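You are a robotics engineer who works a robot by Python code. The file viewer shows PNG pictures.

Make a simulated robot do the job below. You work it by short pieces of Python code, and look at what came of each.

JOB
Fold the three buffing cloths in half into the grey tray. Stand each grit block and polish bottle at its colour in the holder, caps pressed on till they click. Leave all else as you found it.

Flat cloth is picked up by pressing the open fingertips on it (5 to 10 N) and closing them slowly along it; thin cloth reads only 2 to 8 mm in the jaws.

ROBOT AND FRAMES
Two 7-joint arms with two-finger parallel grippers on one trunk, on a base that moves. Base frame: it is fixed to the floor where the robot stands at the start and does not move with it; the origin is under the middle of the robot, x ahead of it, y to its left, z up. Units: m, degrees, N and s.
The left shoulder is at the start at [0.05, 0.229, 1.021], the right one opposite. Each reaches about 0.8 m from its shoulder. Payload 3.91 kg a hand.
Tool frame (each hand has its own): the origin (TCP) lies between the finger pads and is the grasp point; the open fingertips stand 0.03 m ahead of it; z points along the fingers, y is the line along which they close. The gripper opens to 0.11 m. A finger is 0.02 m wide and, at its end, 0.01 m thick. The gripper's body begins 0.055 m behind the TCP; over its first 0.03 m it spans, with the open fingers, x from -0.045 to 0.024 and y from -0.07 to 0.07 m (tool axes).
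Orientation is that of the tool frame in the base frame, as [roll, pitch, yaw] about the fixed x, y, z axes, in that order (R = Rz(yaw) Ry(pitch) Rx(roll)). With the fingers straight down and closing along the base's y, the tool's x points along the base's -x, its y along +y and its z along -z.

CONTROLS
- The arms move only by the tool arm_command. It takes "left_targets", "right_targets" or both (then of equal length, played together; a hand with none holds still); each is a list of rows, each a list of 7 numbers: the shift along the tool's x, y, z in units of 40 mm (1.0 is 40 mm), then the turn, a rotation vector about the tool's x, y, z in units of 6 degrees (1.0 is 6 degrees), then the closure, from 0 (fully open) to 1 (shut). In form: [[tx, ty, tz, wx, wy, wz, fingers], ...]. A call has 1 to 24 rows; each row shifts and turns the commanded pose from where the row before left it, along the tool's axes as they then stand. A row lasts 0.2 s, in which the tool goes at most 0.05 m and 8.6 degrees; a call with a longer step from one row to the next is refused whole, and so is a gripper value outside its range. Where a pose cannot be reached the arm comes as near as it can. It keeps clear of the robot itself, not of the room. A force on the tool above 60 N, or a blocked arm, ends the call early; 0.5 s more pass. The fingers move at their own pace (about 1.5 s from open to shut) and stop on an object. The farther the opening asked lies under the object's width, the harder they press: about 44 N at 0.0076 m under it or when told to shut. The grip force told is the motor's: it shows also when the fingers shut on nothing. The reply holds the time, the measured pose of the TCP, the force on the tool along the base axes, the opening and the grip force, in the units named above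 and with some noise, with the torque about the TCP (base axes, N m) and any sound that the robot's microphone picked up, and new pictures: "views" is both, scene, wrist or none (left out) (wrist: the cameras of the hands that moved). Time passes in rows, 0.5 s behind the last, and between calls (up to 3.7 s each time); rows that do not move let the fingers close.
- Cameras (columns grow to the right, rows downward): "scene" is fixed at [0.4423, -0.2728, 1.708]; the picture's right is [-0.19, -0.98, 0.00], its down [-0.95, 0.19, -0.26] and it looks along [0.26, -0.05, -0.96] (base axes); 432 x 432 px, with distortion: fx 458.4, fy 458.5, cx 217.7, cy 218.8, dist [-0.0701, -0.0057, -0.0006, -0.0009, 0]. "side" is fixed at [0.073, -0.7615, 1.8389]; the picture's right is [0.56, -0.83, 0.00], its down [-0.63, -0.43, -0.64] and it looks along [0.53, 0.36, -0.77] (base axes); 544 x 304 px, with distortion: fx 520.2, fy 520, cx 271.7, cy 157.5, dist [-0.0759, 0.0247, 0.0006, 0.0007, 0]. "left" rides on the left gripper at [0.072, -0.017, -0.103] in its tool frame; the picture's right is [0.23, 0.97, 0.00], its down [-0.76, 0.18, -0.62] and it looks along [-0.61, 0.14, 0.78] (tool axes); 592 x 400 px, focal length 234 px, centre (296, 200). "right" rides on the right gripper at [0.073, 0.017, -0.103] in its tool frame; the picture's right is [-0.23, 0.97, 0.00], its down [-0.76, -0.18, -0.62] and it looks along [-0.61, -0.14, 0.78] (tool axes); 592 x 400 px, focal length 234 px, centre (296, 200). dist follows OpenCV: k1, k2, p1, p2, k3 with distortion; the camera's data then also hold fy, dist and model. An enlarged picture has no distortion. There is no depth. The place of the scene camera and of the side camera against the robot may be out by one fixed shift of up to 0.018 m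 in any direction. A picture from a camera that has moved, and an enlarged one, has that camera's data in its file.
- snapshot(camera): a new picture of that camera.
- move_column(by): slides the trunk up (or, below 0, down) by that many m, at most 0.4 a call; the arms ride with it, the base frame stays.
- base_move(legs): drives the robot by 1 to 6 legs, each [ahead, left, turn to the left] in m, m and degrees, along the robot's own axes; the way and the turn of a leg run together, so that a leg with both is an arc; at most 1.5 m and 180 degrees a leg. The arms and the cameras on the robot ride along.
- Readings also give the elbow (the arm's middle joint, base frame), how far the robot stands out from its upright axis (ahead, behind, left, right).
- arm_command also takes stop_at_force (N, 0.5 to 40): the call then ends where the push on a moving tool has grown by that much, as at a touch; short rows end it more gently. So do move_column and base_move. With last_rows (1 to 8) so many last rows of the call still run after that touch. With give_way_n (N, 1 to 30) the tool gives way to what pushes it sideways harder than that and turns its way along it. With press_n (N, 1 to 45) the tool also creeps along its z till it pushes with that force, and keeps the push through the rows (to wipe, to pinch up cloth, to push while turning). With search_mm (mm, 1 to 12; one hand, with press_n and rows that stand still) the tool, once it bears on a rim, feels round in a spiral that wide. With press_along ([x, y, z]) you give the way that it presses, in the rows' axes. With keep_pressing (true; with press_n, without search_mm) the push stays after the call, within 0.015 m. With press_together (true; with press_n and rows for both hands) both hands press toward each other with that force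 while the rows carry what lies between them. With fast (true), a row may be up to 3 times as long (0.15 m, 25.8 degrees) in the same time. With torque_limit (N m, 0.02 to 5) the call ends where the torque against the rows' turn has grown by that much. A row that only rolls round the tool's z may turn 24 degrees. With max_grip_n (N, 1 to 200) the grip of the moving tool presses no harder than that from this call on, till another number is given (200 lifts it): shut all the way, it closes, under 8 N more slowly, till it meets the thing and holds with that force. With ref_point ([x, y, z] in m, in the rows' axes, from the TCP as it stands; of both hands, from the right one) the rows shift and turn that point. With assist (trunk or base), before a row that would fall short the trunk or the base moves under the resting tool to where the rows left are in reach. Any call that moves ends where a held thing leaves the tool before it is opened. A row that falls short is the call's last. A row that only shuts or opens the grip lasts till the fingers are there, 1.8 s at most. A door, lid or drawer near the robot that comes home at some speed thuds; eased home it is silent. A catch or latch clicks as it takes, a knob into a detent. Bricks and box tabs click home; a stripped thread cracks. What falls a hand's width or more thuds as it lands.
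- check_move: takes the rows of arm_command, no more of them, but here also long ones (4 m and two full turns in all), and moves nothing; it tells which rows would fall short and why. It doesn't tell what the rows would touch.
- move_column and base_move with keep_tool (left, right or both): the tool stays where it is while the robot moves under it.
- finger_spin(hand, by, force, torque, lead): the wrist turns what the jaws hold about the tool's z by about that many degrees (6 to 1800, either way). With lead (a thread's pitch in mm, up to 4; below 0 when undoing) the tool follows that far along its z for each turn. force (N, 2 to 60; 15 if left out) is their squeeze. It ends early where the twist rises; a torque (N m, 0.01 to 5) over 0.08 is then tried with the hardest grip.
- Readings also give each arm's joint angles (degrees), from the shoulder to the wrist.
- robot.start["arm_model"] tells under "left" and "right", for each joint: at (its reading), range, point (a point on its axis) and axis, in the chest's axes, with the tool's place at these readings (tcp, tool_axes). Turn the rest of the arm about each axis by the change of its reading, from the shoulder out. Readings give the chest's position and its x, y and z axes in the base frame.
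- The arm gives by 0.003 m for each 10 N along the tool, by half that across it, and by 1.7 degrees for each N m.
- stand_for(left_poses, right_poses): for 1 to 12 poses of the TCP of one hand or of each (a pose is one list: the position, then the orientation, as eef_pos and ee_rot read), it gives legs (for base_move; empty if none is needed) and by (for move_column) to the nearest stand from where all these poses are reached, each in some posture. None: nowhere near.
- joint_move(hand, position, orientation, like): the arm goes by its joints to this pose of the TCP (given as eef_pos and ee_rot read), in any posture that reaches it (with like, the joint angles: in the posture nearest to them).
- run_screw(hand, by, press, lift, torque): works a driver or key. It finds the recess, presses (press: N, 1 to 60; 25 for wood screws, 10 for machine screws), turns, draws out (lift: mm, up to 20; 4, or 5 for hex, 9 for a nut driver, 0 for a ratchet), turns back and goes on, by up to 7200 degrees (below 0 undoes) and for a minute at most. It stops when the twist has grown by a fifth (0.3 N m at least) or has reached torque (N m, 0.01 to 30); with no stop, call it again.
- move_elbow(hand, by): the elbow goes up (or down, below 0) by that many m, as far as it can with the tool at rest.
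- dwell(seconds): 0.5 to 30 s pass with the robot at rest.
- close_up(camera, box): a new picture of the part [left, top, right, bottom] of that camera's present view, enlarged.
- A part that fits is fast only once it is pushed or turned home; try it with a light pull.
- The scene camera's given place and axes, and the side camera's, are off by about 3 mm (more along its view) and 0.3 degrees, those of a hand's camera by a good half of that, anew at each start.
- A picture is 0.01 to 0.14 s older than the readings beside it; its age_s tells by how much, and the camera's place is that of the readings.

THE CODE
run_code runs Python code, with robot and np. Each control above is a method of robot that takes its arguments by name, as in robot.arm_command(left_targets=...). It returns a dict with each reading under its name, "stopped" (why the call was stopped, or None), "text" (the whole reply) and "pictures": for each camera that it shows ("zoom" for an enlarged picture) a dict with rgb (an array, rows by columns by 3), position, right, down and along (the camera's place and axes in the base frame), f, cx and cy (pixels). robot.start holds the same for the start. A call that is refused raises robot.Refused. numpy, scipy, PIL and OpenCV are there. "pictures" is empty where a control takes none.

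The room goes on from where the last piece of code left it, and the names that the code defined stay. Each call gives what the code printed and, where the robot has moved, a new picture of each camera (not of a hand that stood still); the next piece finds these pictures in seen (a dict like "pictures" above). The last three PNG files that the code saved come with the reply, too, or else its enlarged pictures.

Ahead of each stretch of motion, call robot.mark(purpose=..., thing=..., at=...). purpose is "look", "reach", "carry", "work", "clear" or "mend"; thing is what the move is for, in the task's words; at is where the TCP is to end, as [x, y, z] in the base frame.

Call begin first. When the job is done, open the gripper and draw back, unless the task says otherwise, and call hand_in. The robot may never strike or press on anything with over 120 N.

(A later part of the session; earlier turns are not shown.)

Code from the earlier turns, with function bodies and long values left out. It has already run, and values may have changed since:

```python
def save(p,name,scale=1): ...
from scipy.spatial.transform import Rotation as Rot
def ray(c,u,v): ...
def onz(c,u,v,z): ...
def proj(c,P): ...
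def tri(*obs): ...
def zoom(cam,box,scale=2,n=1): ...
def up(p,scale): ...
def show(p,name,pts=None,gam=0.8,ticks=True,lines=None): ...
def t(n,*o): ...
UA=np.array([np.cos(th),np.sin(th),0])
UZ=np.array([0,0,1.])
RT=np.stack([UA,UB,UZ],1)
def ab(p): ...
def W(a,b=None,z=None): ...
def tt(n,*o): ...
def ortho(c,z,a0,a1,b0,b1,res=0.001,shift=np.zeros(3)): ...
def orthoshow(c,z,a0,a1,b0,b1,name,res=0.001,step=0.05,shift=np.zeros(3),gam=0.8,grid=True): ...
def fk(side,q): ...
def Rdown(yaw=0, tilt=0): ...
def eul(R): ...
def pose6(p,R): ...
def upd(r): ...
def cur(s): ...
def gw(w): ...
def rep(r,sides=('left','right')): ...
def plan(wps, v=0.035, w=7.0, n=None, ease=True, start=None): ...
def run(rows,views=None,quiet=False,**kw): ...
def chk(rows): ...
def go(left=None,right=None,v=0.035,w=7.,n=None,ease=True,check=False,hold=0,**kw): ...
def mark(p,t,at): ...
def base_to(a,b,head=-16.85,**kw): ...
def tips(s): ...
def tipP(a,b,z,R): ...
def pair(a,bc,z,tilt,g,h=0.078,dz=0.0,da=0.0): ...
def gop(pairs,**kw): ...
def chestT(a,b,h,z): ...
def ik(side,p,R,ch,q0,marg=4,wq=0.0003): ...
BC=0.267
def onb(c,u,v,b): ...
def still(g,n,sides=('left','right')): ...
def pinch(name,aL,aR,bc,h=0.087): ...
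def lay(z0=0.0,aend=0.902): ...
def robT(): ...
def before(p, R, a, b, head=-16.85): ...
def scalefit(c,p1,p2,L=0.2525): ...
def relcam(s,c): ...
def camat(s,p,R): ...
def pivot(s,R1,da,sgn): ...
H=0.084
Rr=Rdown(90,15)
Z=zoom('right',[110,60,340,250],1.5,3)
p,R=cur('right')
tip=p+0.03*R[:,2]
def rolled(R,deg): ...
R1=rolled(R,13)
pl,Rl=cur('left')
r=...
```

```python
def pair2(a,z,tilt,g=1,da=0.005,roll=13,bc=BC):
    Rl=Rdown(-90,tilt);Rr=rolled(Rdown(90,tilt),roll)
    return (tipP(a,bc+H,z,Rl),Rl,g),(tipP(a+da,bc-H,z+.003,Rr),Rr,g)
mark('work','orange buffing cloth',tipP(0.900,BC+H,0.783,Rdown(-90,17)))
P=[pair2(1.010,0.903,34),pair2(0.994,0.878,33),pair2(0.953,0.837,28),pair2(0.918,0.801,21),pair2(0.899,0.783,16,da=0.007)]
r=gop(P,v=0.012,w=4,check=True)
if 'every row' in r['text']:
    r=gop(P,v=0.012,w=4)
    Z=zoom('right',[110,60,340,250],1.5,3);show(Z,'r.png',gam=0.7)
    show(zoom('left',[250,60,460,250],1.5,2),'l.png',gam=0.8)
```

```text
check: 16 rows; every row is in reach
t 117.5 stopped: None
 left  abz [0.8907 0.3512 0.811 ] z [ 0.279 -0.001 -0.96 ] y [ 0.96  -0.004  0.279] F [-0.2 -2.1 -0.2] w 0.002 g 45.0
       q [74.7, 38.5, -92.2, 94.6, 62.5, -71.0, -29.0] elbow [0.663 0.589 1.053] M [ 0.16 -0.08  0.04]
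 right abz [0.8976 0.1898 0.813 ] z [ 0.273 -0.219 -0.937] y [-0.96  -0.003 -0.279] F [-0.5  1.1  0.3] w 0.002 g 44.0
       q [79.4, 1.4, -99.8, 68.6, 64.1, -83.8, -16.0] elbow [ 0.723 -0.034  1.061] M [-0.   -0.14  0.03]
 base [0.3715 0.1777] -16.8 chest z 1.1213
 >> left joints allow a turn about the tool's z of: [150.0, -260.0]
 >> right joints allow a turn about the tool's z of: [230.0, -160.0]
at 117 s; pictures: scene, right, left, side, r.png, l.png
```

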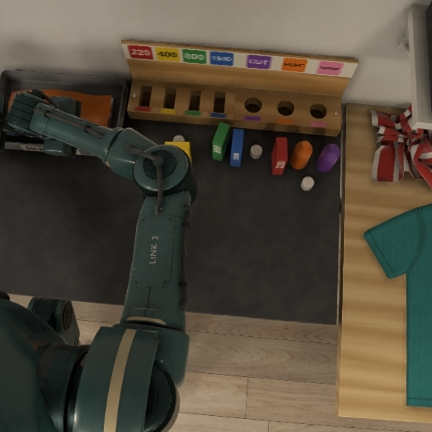

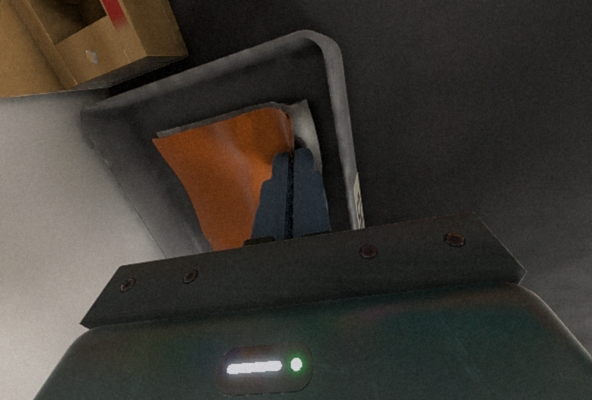

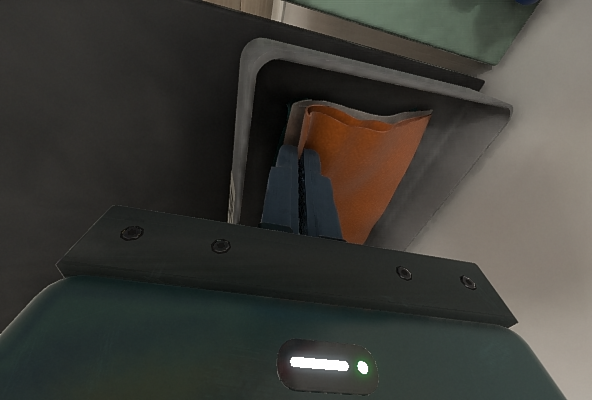

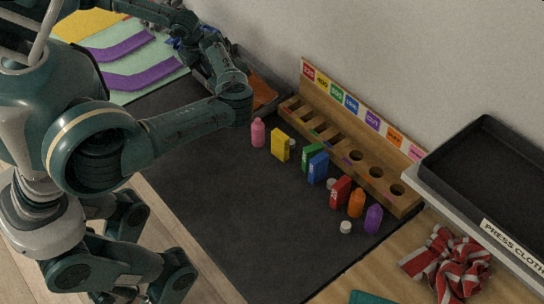

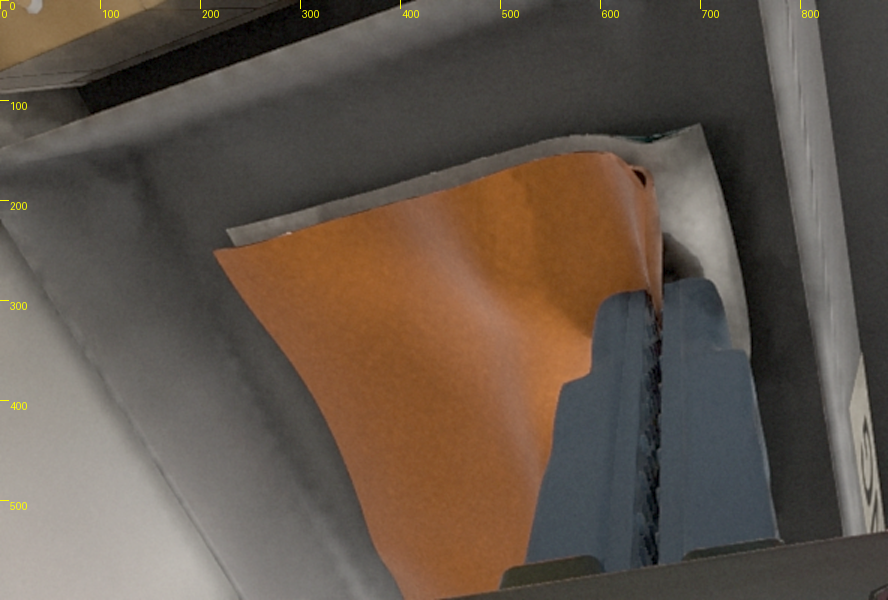

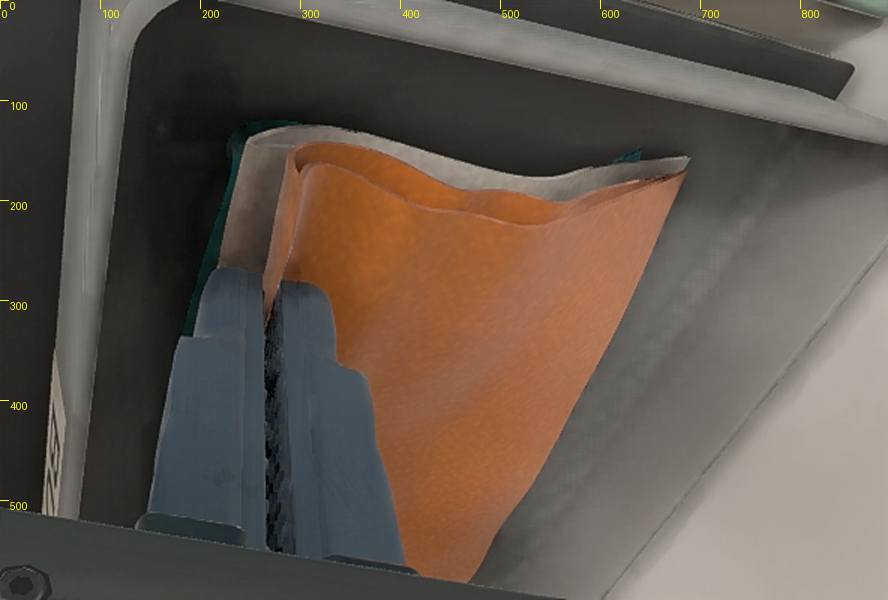

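```python
def Rh(yaw=0,tilt=0):
    return RT@Rot.from_euler('z',yaw,degrees=True).as_matrix()@Rot.from_euler('y',-tilt,degrees=True).as_matrix()@np.diag([-1.,1,-1])
def shelfd(P):
    a,b,z=ab(P);return np.linalg.norm([max(0.842-a,0),max(b+0.400,0),max(1.06-z,z-1.14,0)])
keys={'pink hole':(1.012,-0.311,0.81,-20,25),'pink hole up':(1.012,-0.311,0.87,-20,25),'over':(0.93,-0.29,0.91,-20,25),'purple':(0.90,-0.335,0.805,-20,25),'purple up':(0.90,-0.335,0.905,-20,25),'red slot':(1.0,0.0765,0.825,0,25),'red up':(1.0,0.0765,0.92,0,25),'yellow':(0.872,-0.0175,0.82,95,25),'cap pink':(1.012,-0.311,0.845,-20,20),'cap3':(0.848,-0.298,0.766,-20,20),'cap1':(0.92,-0.007,0.766,0,20)}
for st in ((0.3715,0.178,0,1.12),(0.3715,0.178,0,1.04),(0.385,0.12,0,1.12),(0.385,0.12,0,1.05)):
    ch=chestT(*st);print(st)
    for k,(a,b,z,yw,tl) in keys.items():
        R=Rh(yw,tl);q,e=ik('right',tipP(a,b,z,R),R,ch,np.array([85,25,-92,70,85,-60,40.]),wq=0.001)
        p,_,pts=fk('right',q);el=ch[0]+ch[1]@pts[3];wr=ch[0]+ch[1]@pts[5]
        print(f'  {k:13s}',q.round(),round(e,4),'shelf',round(min(shelfd(el+(wr-el)*u) for u in np.linspace(0,1,11)),3))
```

```text
(0.3715, 0.178, 0, 1.12)
  pink hole     [ 80.  50. -96.  53.  81. -53.  28.] 0.0 shelf 0.125
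  pink hole up  [ 87.  52. -95.  57.  81. -60.  29.] 0.0 shelf 0.119
  over          [ 91.  69. -93.  87.  74. -68.  42.] 0.0 shelf 0.137
  purple        [ 80.  73. -98.  84.  72. -51.  40.] 0.0 shelf 0.115
  purple up     [ 89.  76. -92.  88.  76. -66.  36.] 0.0 shelf 0.101
  red slot      [  85.   21. -100.   74.   66.  -64.   61.] 0.0 shelf 0.284
  red up        [ 94.  23. -97.  77.  74. -72.  58.] 0.0 shelf 0.278
  yellow        [ 74.  49. -84.  86. 102. -70. -63.] 0.0 shelf 0.223
  cap pink      [ 84.  47. -94.  48.  85. -63.  23.] 0.0 shelf 0.115
  cap3          [  76.   76. -101.   94.   68.  -52.   48.] 0.0 shelf 0.168
  cap1          [  79.   39. -101.   93.   61.  -62.   63.] 0.0 shelf 0.242
(0.3715, 0.178, 0, 1.04)
  pink hole     [ 89.  53. -95.  58.  81. -63.  28.] 0.0 shelf 0.127
  pink hole up  [ 95.  53. -93.  58.  81. -70.  27.] 0.0 shelf 0.119
  over          [ 99.  68. -89.  86.  77. -79.  38.] 0.0 shelf 0.137
  purple        [ 87.  76. -93.  88.  75. -63.  36.] 0.0 shelf 0.115
  purple up     [ 97.  75. -87.  87.  78. -78.  32.] 0.0 shelf 0.101
  red slot      [ 93.  23. -98.  77.  73. -70.  59.] 0.0 shelf 0.278
  red up        [102.  22. -94.  75.  80. -78.  54.] 0.0 shelf 0.283
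  yellow        [ 80.  51. -80.  89. 105. -79. -59.] 0.0 shelf 0.224
  cap pink      [ 93.  49. -93.  50.  85. -72.  22.] 0.0 shelf 0.115
  cap3          [ 84.  80. -95. 100.  73. -64.  44.] 0.0 shelf 0.168
  cap1          [ 87.  42. -99.  98.  69. -70.  61.] 0.0 shelf 0.239
(0.385, 0.12, 0, 1.12)
  pink hole     [ 82.  52. -98.  67.  73. -55.  44.] 0.0 shelf 0.103
  pink hole up  [ 88.  54. -97.  71.  75. -63.  42.] 0.0 shelf 0.099
  over          [ 91.  68. -93.  97.  70. -72.  53.] 0.0 shelf 0.128
  purple        [ 80.  73. -98.  95.  64. -55.  53.] 0.0 shelf 0.114
  purple up     [ 89.  76. -92.  99.  71. -70.  47.] 0.0 shelf 0.101
  red slot      [  85.   14. -101.   72.   66.  -66.   67.] 0.0 shelf 0.257
  red up        [ 95.  15. -97.  75.  74. -73.  64.] 0.0 shelf 0.251
  yellow        [ 75.  45. -86.  91.  99. -67. -54.] 0.0 shelf 0.187
  cap pink      [ 86.  50. -97.  63.  80. -64.  37.] 0.0 shelf 0.097
  cap3          [  76.   74. -101.  104.   61.  -56.   61.] 0.0 shelf 0.164
  cap1          [  78.   32. -101.   93.   59.  -66.   71.] 0.0 shelf 0.2
(0.385, 0.12, 0, 1.05)
  pink hole     [ 89.  54. -96.  71.  75. -64.  42.] 0.0 shelf 0.106
  pink hole up  [ 95.  54. -94.  71.  77. -71.  40.] 0.0 shelf 0.099
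  over          [ 98.  67. -90.  96.  75. -81.  50.] 0.0 shelf 0.128
  purple        [ 87.  75. -94.  99.  69. -65.  49.] 0.0 shelf 0.115
  purple up     [ 96.  75. -88.  99.  76. -80.  44.] 0.0 shelf 0.101
  red slot      [ 92.  15. -98.  75.  71. -71.  65.] 0.0 shelf 0.251
  red up        [101.  15. -95.  74.  79. -79.  61.] 0.0 shelf 0.255
  yellow        [ 81.  46. -82.  94. 102. -75. -50.] 0.0 shelf 0.189
  cap pink      [ 93.  51. -95.  65.  81. -72.  36.] 0.0 shelf 0.096
  cap3          [ 83.  78. -96. 109.  67. -66.  57.] 0.0 shelf 0.167
  cap1          [ 86.  34. -99.  98.  66. -72.  70.] 0.0 shelf 0.196
at 117 s; pictures: none, as the robot has not moved
```

```python
mark('clear','orange buffing cloth',tipP(0.887,BC+H,0.825,Rdown(-90,16)))
r=run(still(gw(0.016),1),quiet=True)
r=gop([pair2(0.888,0.826,16,gw(0.016),da=0.007)],n=3,quiet=True)
def tipW(p,R):return p-0.03*R[:,2]
def fwd(yaw):return Rot.from_euler('z',yaw,degrees=True).apply(UA)
Rb=Rh(-20,25)
gp=W(0.856,0.057,0.804)+0.004*fwd(-20)
mark('reach','pink polish bottle',tipW(gp,Rb))
Lw=[(W(0.82,0.38,0.90),Rdown(-85,8),gw(0.04)),(W(0.72,0.42,0.92),Rdown(-75,0),gw(0.06))]
Rw=[(W(0.82,0.15,0.925),Rh(50,15),gw(0.04)),(tipW(gp-0.07*Rb[:,2],Rb),Rb,gw(0.052))]
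r=go(Lw,Rw,w=8,check=True)
if 'every row' in r['text']:
    r=go(Lw,Rw,w=8)
    show(zoom('right',[150,60,450,260],2,2),'r.png',gam=0.7)
    A=zoom('scene',[0,55,130,185],2,3);show(A,'s.png',gam=0.8)
    show(zoom('side',[180,35,320,130],2,2),'d.png')
```

```text
check: 16 rows; every row is in reach
t 122.9 stopped: None
 left  abz [0.7211 0.4204 0.92  ] z [ 0.002  0.    -1.   ] y [0.967 0.256 0.002] F [-0.1  0.2 -0.1] w 0.0592 g 0.1
       q [84.5, 63.9, -86.0, 128.0, 87.4, -90.8, -11.2] elbow [0.571 0.681 1.107] M [-0.01  0.01  0.  ]
 right abz [0.8196 0.0708 0.8948] z [ 0.4   -0.151 -0.904] y [ 0.35   0.937 -0.002] F [-0.3  0.4 -0.1] w 0.0517 g 0.1
       q [75.5, 32.2, -84.4, 115.3, 53.0, -98.4, 100.2] elbow [ 0.684 -0.195  1.054] M [-0.06 -0.06 -0.01]
 base [0.3715 0.1778] -16.8 chest z 1.1206
 >> left joints allow a turn about the tool's z of: [160.0, -180.0]
 >> right joints allow a turn about the tool's z of: [90.0, -290.0]
at 123 s; pictures: scene, right, left, side, r.png, s.png, d.png
```

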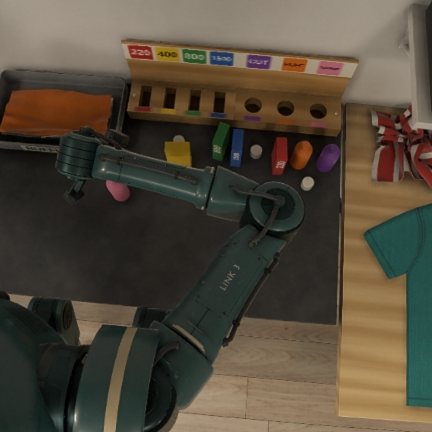

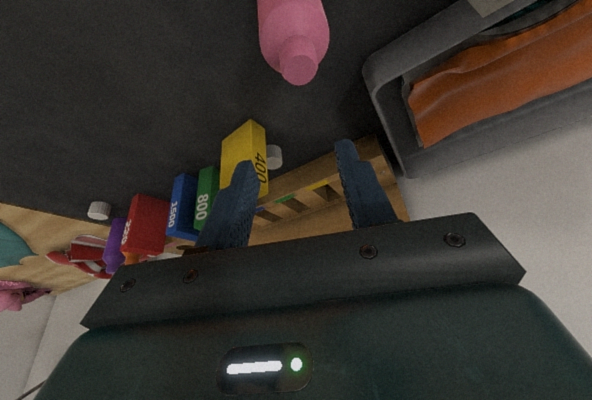

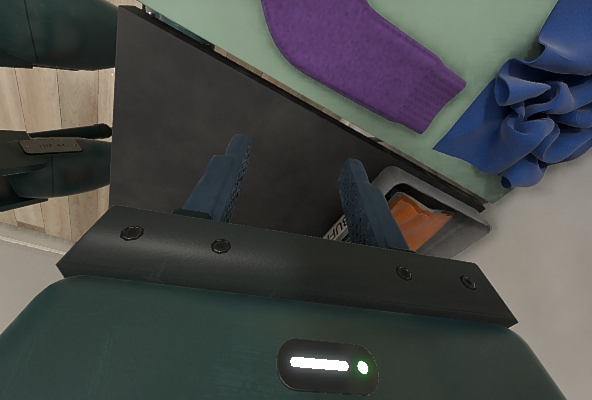

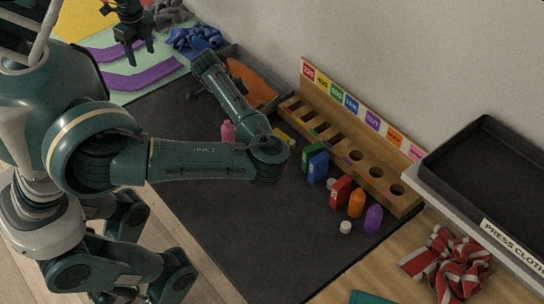

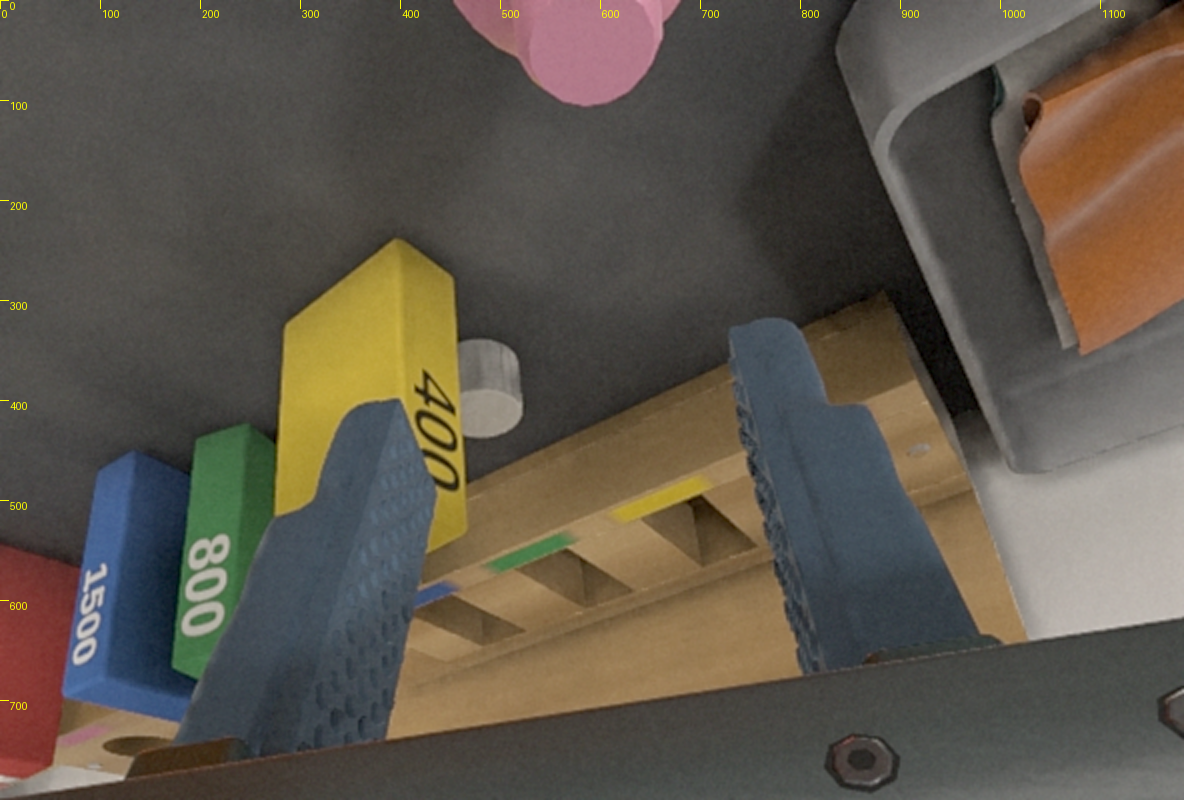

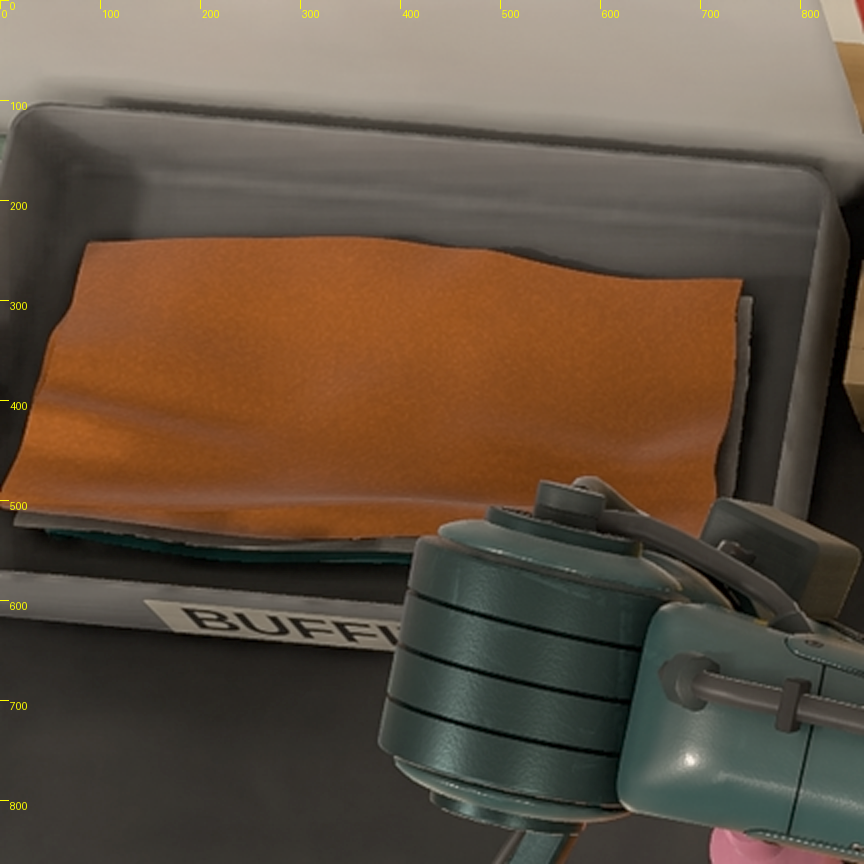

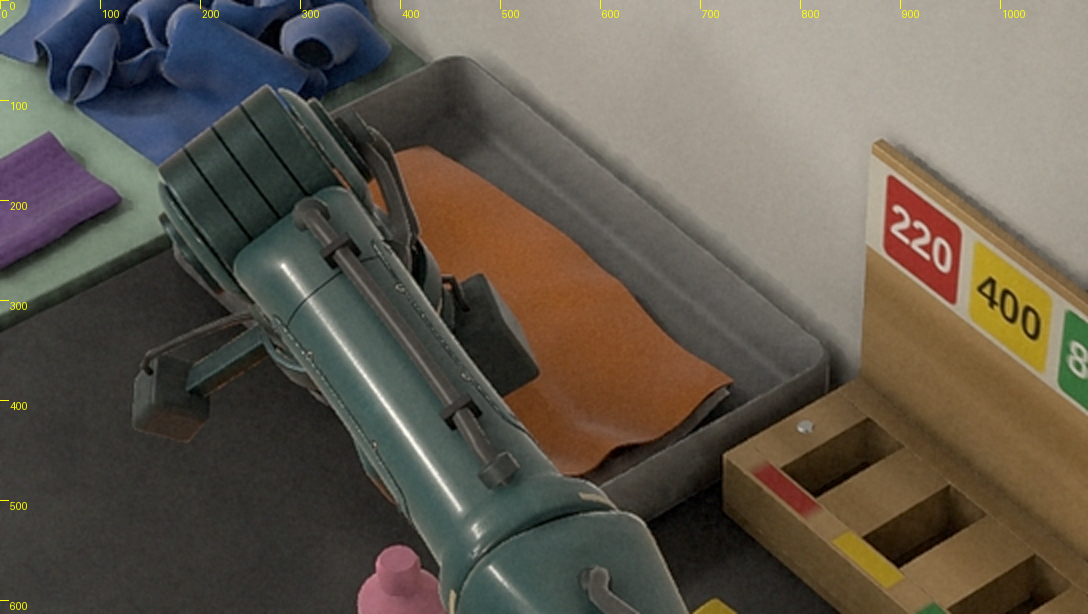

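```python
Z=zoom('right',[220,0,370,100],2,2);show(Z,'r.png',gam=0.7)
A=zoom('scene',[90,110,350,220],2,2);show(A,'s.png',gam=0.8)
B=zoom('side',[200,105,270,160],2,2);show(B,'d.png',gam=0.8)
print(r['text'])
```

```text
time: 122.9
left_eef_pos: [0.812, 0.1933, 0.92]
left_ee_rot: [179.9, 0.0, 88.0]
left_force: [0.0, 0.2, -0.1]
left_moment: [-0.01, 0.01, 0.0]
left_width: 0.0592
left_grasp_force: 0.1
left_joint angles: [84.5, 63.9, -86.0, 128.0, 87.4, -90.8, -11.2]
left_elbow: [0.7438, 0.486, 1.1068]
right_eef_pos: [0.8049, -0.1698, 0.8948]
right_ee_rot: [-179.9, 25.3, 142.7]
right_force: [-0.2, 0.5, -0.1]
right_moment: [-0.07, -0.04, -0.01]
right_width: 0.0517
right_grasp_force: 0.1
right_joint angles: [75.5, 32.2, -84.4, 115.3, 53.0, -98.4, 100.2]
right_elbow: [0.5982, -0.385, 1.054]
left joints allow a turn about the tool's z of: [160.0, -180.0]
right joints allow a turn about the tool's z of: [90.0, -290.0]
trunk travel left (down, up): [-0.341, 0.162]
robot x, y, heading: [0.4071, 0.0625, -16.8]
stands out: [0.48, 0.3, 0.56, 0.44]
chest position: [0.4052, 0.0673, 1.1206]
chest axes: [[0.9578, -0.2875, -0.0001], [0.2875, 0.9578, 0.0], [0.0001, 0.0, 1.0]]
at 123 s; pictures: r.png, s.png, d.png
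```

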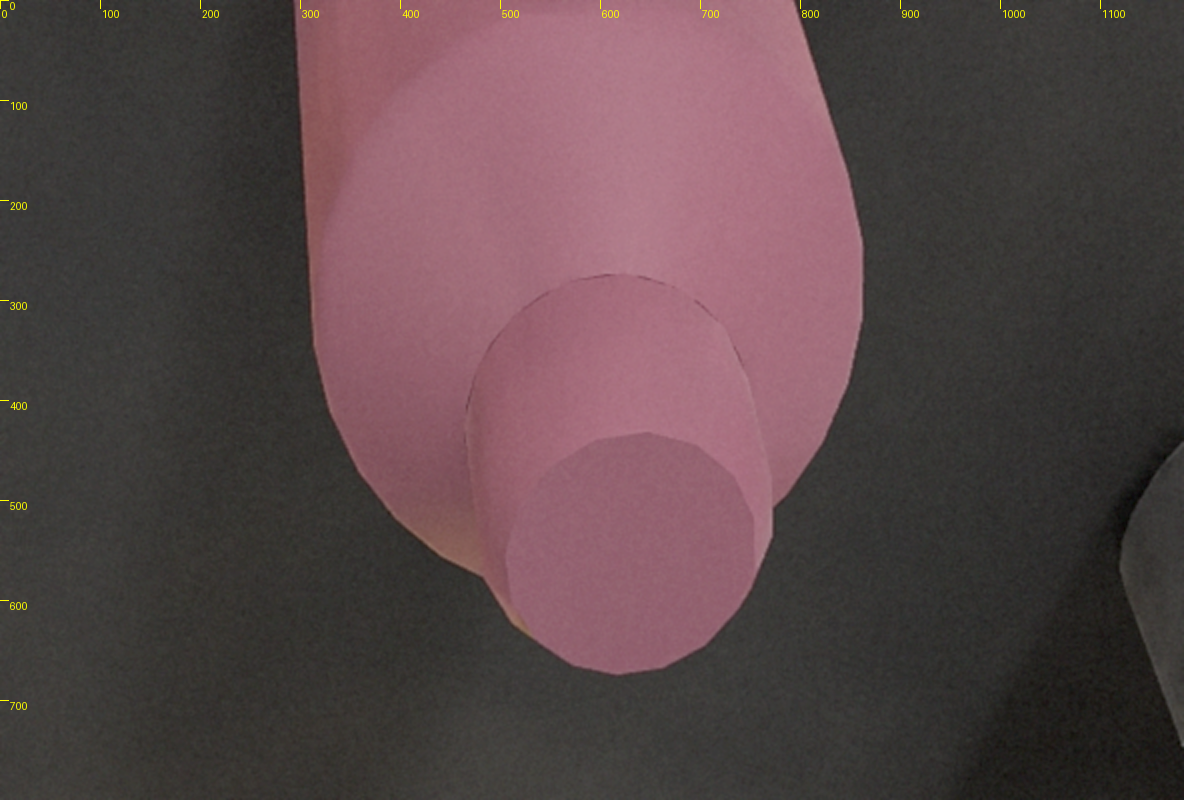

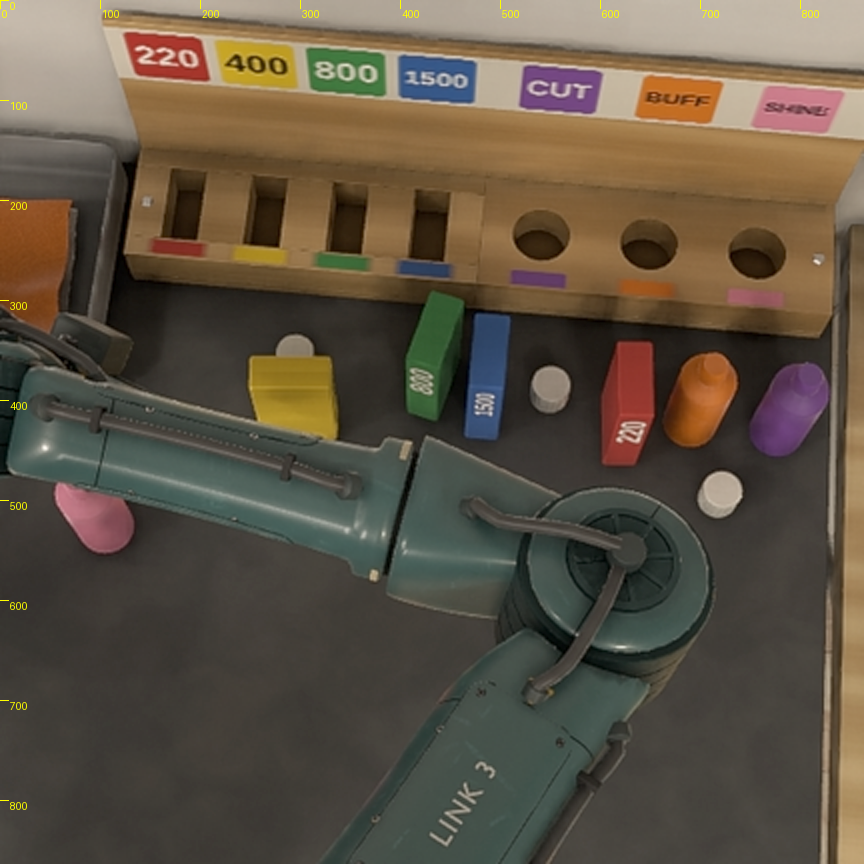

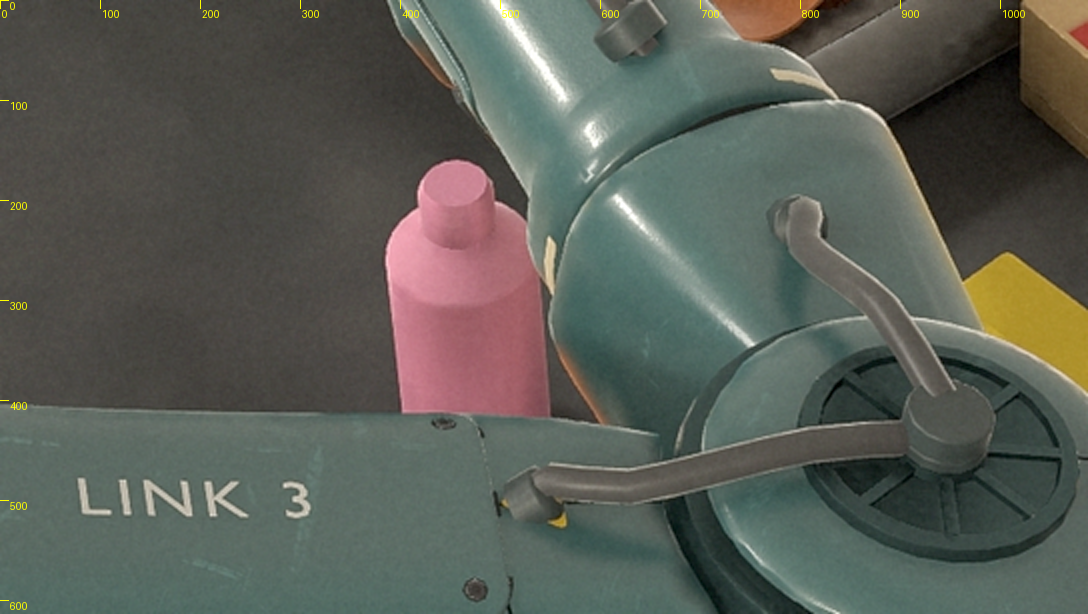

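```python
print('side (fixed coords)',ab(onz(B,455,183,.8531)),' scene base',ab(onz(A,104,524,.763)))
for z in(.846,.85,.854):print('hand',ab(onz(Z,630,553,z)),'top dia',np.linalg.norm(onz(Z,506,560,z)-onz(Z,754,546,z)))
Z2=zoom('right',[150,60,450,260],2,2)
print('yellow bottom NL',ab(onz(Z2,398,238,.760)),'NR',ab(onz(Z2,285,324,.760)),'FL',ab(onz(Z2,454,278,.760)))
print('holder FL bottom',ab(onz(Z2,884,291,.760)),'screw',ab(onz(Z2,919,450,.796)))
print('cap1 top',ab(onz(Z2,486,414,.780)))
def circ(c,r,z,n=24):return [np.array([c[0]+r*np.cos(t),c[1]+r*np.sin(t),z]) for t in np.linspace(0,2*np.pi,n+1)]
c=onz(Z,630,553,.85)
show(Z,'r.png',lines=[circ(c,.007,.85),circ(c,.008,.848),circ(c,.008,.837),circ(c,.0175,.827),circ(c,.0175,.80)])
```

```text
side (fixed coords) [0.7983 0.1075 0.8531]  scene base [0.7979 0.1083 0.763 ]
hand [0.7949 0.0951 0.846 ] top dia 0.01596285385224136
hand [0.7924 0.0962 0.85  ] top dia 0.015388133641539641
hand [0.7898 0.0973 0.854 ] top dia 0.014813413430837868
yellow bottom NL [ 0.8662 -0.0014  0.76  ] NR [ 0.8711 -0.0513  0.76  ] FL [0.8875 0.001  0.76  ]
holder FL bottom [0.9753 0.104  0.76  ] screw [1.0161 0.0958 0.796 ]
cap1 top [ 0.9242 -0.0165  0.78  ]
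at 123 s; pictures: r.png
```

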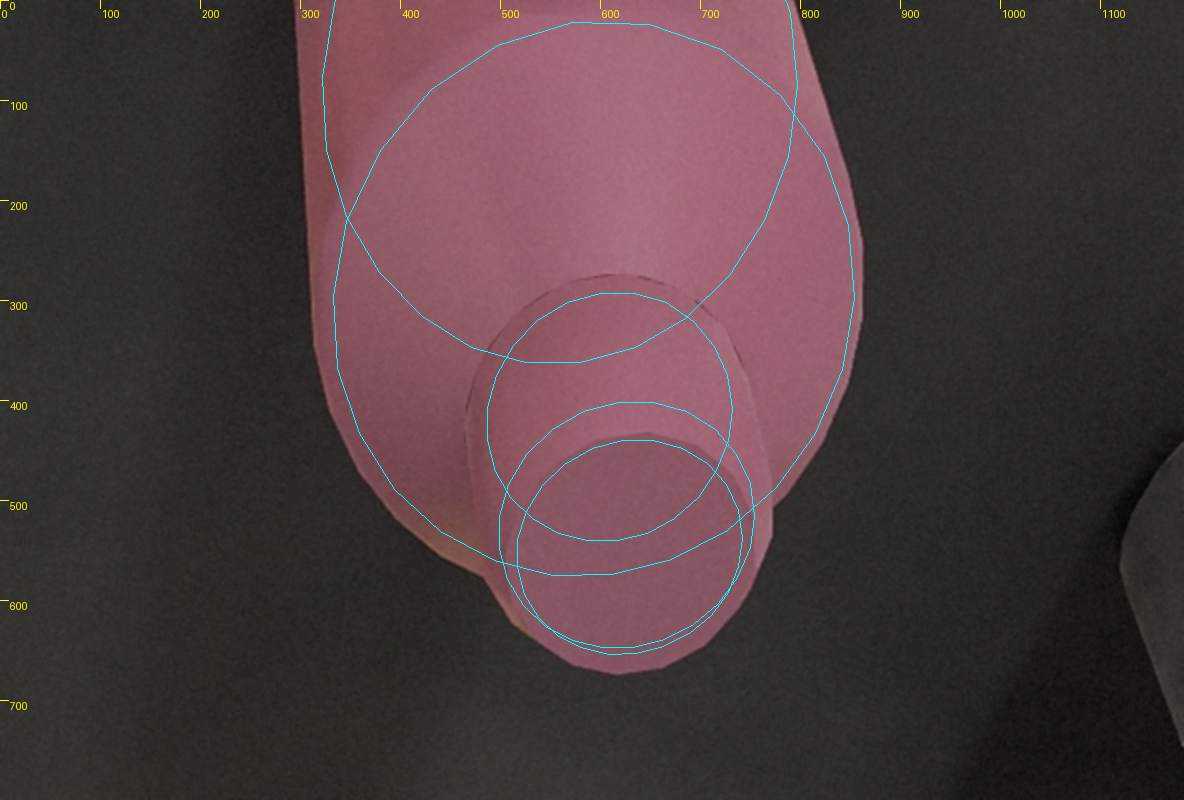

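```python
ZT=0.760
cb=W(0.793,0.096,0)
gp=cb+0.004*fwd(-20)+UZ*(ZT+0.044)
mark('reach','pink polish bottle',tipW(gp,Rb))
r=go(None,[(tipW(gp-0.068*Rb[:,2]+0.003*UZ,Rb),Rb,None),(tipW(gp-0.035*Rb[:,2],Rb),Rb,None),(tipW(gp,Rb),Rb,None)],v=0.02)
def bottle(c,z0):return [circ(c,.0077,z0+.09),circ(c,.0093,z0+.087),circ(c,.0185,z0+.067),circ(c,.0185,z0)]
Z=zoom('right',[170,60,420,240],2,2);show(Z,'r.png',gam=0.7,lines=bottle(cb,ZT))
```

```text
t 125.1 stopped: None
 right abz [0.7846 0.099  0.8312] z [ 0.395 -0.141 -0.908] y [0.339 0.941 0.002] F [-0.7  0.4 -0.2] w 0.0517 g 0.1
       q [71.1, 27.8, -93.3, 115.9, 46.2, -94.6, 108.8] elbow [ 0.687 -0.173  1.028] M [-0.06 -0.1   0.  ]
 base [0.3715 0.1778] -16.8 chest z 1.1216
 >> right joints allow a turn about the tool's z of: [100.0, -310.0]
at 125 s; pictures: scene, right, side, r.png
```

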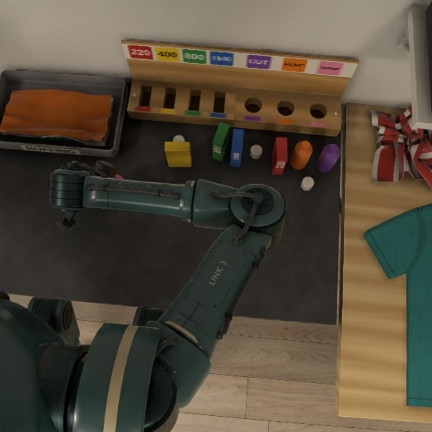

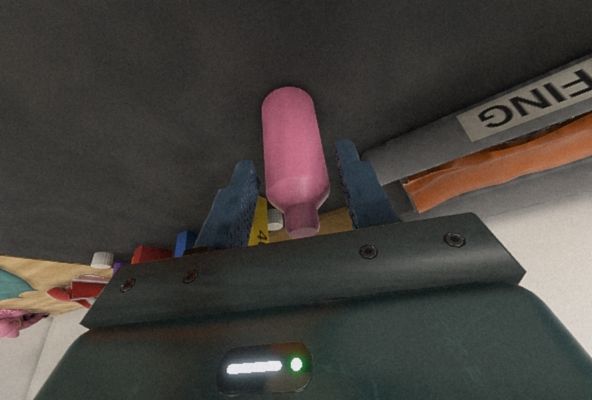

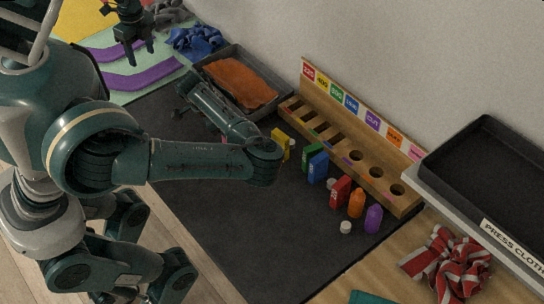

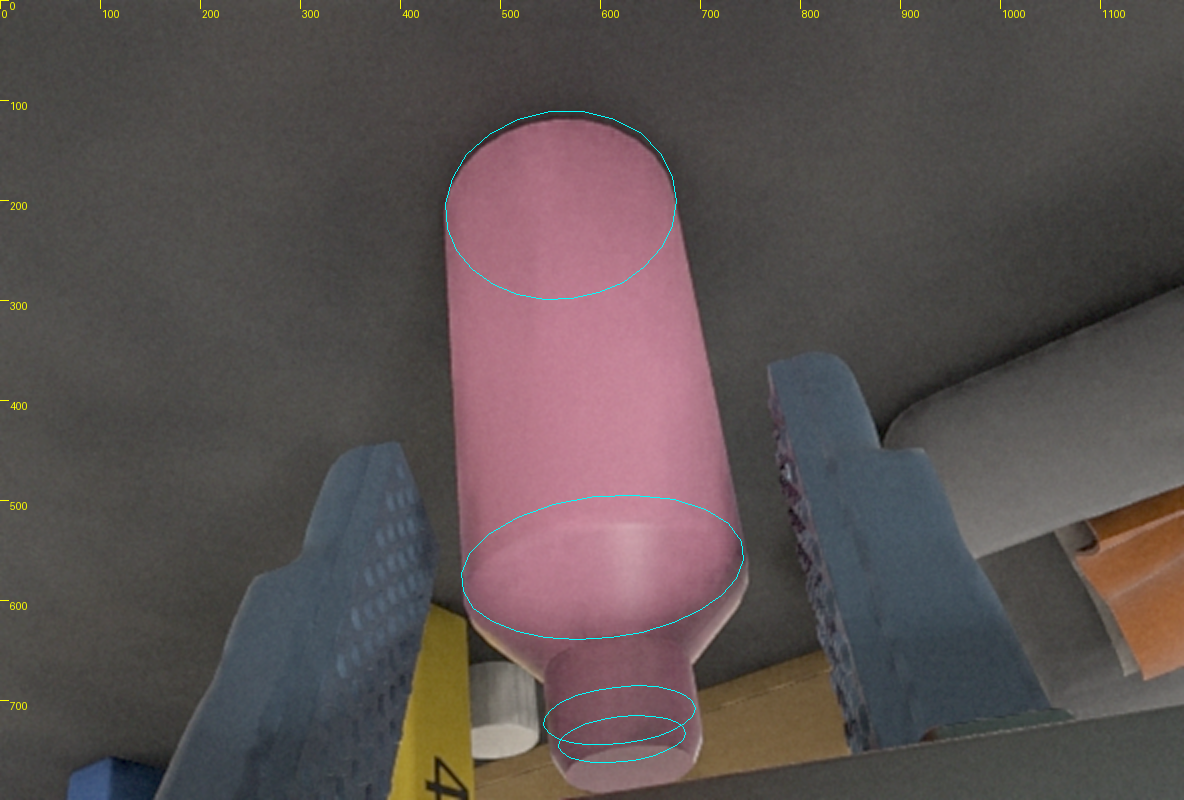

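```python
c1=camat('right',W(0.8196,0.0708,0.8948),Rot.from_euler('xyz',[-179.9,25.3,142.7],degrees=True).as_matrix())
p,e=tri((c1,220+630/7.893,553/7.893),(Z,630,768));print('neck top',ab(p),e)
def grip(s,g=1.,n=1,**kw):return run({s:[[0,0,0,0,0,0,float(g)]]*n},**kw)
r=grip('right',1,max_grip_n=25)
p,R=cur('right');held=R.T@(W(0.7935,0.096,ZT)-p)   # bottle's base centre in the tool frame
print(held)
def placeat(a,b,z,R,off):return W(a,b,z)-R@off
mark('carry','pink polish bottle',placeat(1.014,-0.317,0.765,Rb,held))
Pw=[(placeat(0.795,0.085,0.795,Rb,held),Rb,1),(placeat(0.83,-0.04,0.868,Rb,held),Rb,1),(placeat(0.92,-0.25,0.872,Rb,held),Rb,1),(placeat(0.995,-0.312,0.858,Rb,held),Rb,1),(placeat(1.011,-0.316,0.812,Rb,held),Rb,1)]
r=go(None,Pw,v=0.032,check=True)
```

```text
neck top [0.7886 0.0974 0.855 ] [0.0014, 0.0014]
t 126.5 stopped: None
 right abz [0.7847 0.0987 0.832 ] z [ 0.395 -0.14  -0.908] y [0.337 0.941 0.002] F [-0.3  0.4 -0.3] w 0.0347 g 21.3
       q [72.4, 27.8, -94.3, 116.1, 47.0, -94.1, 109.5] elbow [ 0.689 -0.174  1.033] M [-0.01 -0.15  0.02]
 base [0.3715 0.1778] -16.8 chest z 1.1198
 >> right joints allow a turn about the tool's z of: [100.0, -310.0]
[0.0218 0.0003 0.0692]
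check: 19 rows; every row is in reach
at 127 s; pictures: scene, right, side
```

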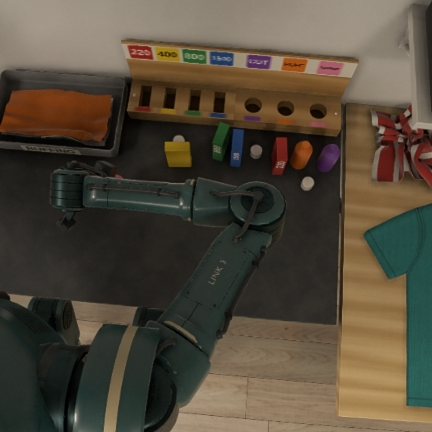

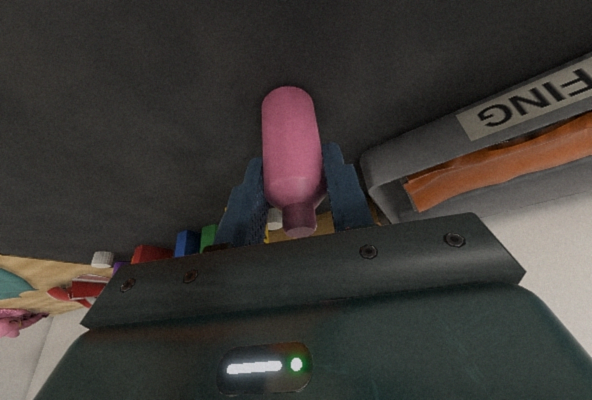

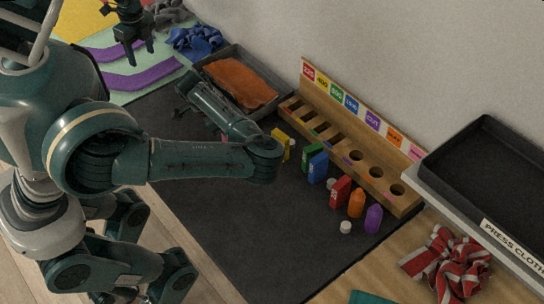

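```python
def fit_held_bottle(c,base_uv,top_uv,yaw,Hb=0.090,rb=0.018):
    f=fwd(yaw)
    z0=min(np.arange(.745,.78,.0002),key=lambda z:abs((onz(c,*base_uv,z)+rb*f-onz(c,*top_uv,z+Hb))@f))
    return onz(c,*base_uv,z0)+rb*f,onz(c,*top_uv,z0+Hb)
b_,t_=fit_held_bottle(Z,(563,119),(630,768),-20);print(ab(b_),ab(t_))
ZB=b_[2]
cbase=t_.copy();cbase[2]=ZB
held=R.T@(cbase-(p-0.0008*UZ));held[1]=0;print(held)
Pw=[(placeat(0.792,0.085,0.80,Rb,held),Rb,1),(placeat(0.828,-0.04,0.876,Rb,held),Rb,1),(placeat(0.92,-0.25,0.88,Rb,held),Rb,1),(placeat(0.99,-0.311,0.866,Rb,held),Rb,1),(placeat(1.009,-0.316,0.818,Rb,held),Rb,1)]
r=go(None,Pw,v=0.032)
Z=zoom('right',[170,20,420,240],2,2);show(Z,'r.png',gam=0.7)
A=zoom('scene',[270,70,370,170],2,2);show(A,'s.png',gam=0.8)
B=zoom('side',[355,145,435,215],2,2);show(B,'d.png',gam=0.8)
```

```text
[0.7928 0.1009 0.7642] [0.7917 0.0973 0.8542]
[0.0217 0.     0.0638]
t 130.7 stopped: None
 right abz [ 1.0019 -0.3132  0.8844] z [ 0.4   -0.146 -0.905] y [0.343 0.939 0.   ] F [-1.1  0.3 -1.5] w 0.0347 g 25.9
       q [78.9, 51.0, -81.9, 52.9, 74.4, -62.2, 24.9] elbow [ 0.627 -0.275  1.082] M [-0.05 -0.18  0.01]
 base [0.3715 0.1778] -16.8 chest z 1.1197
 >> right joints allow a turn about the tool's z of: [150.0, -190.0]
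at 131 s; pictures: scene, right, side, r.png, s.png, d.png
```

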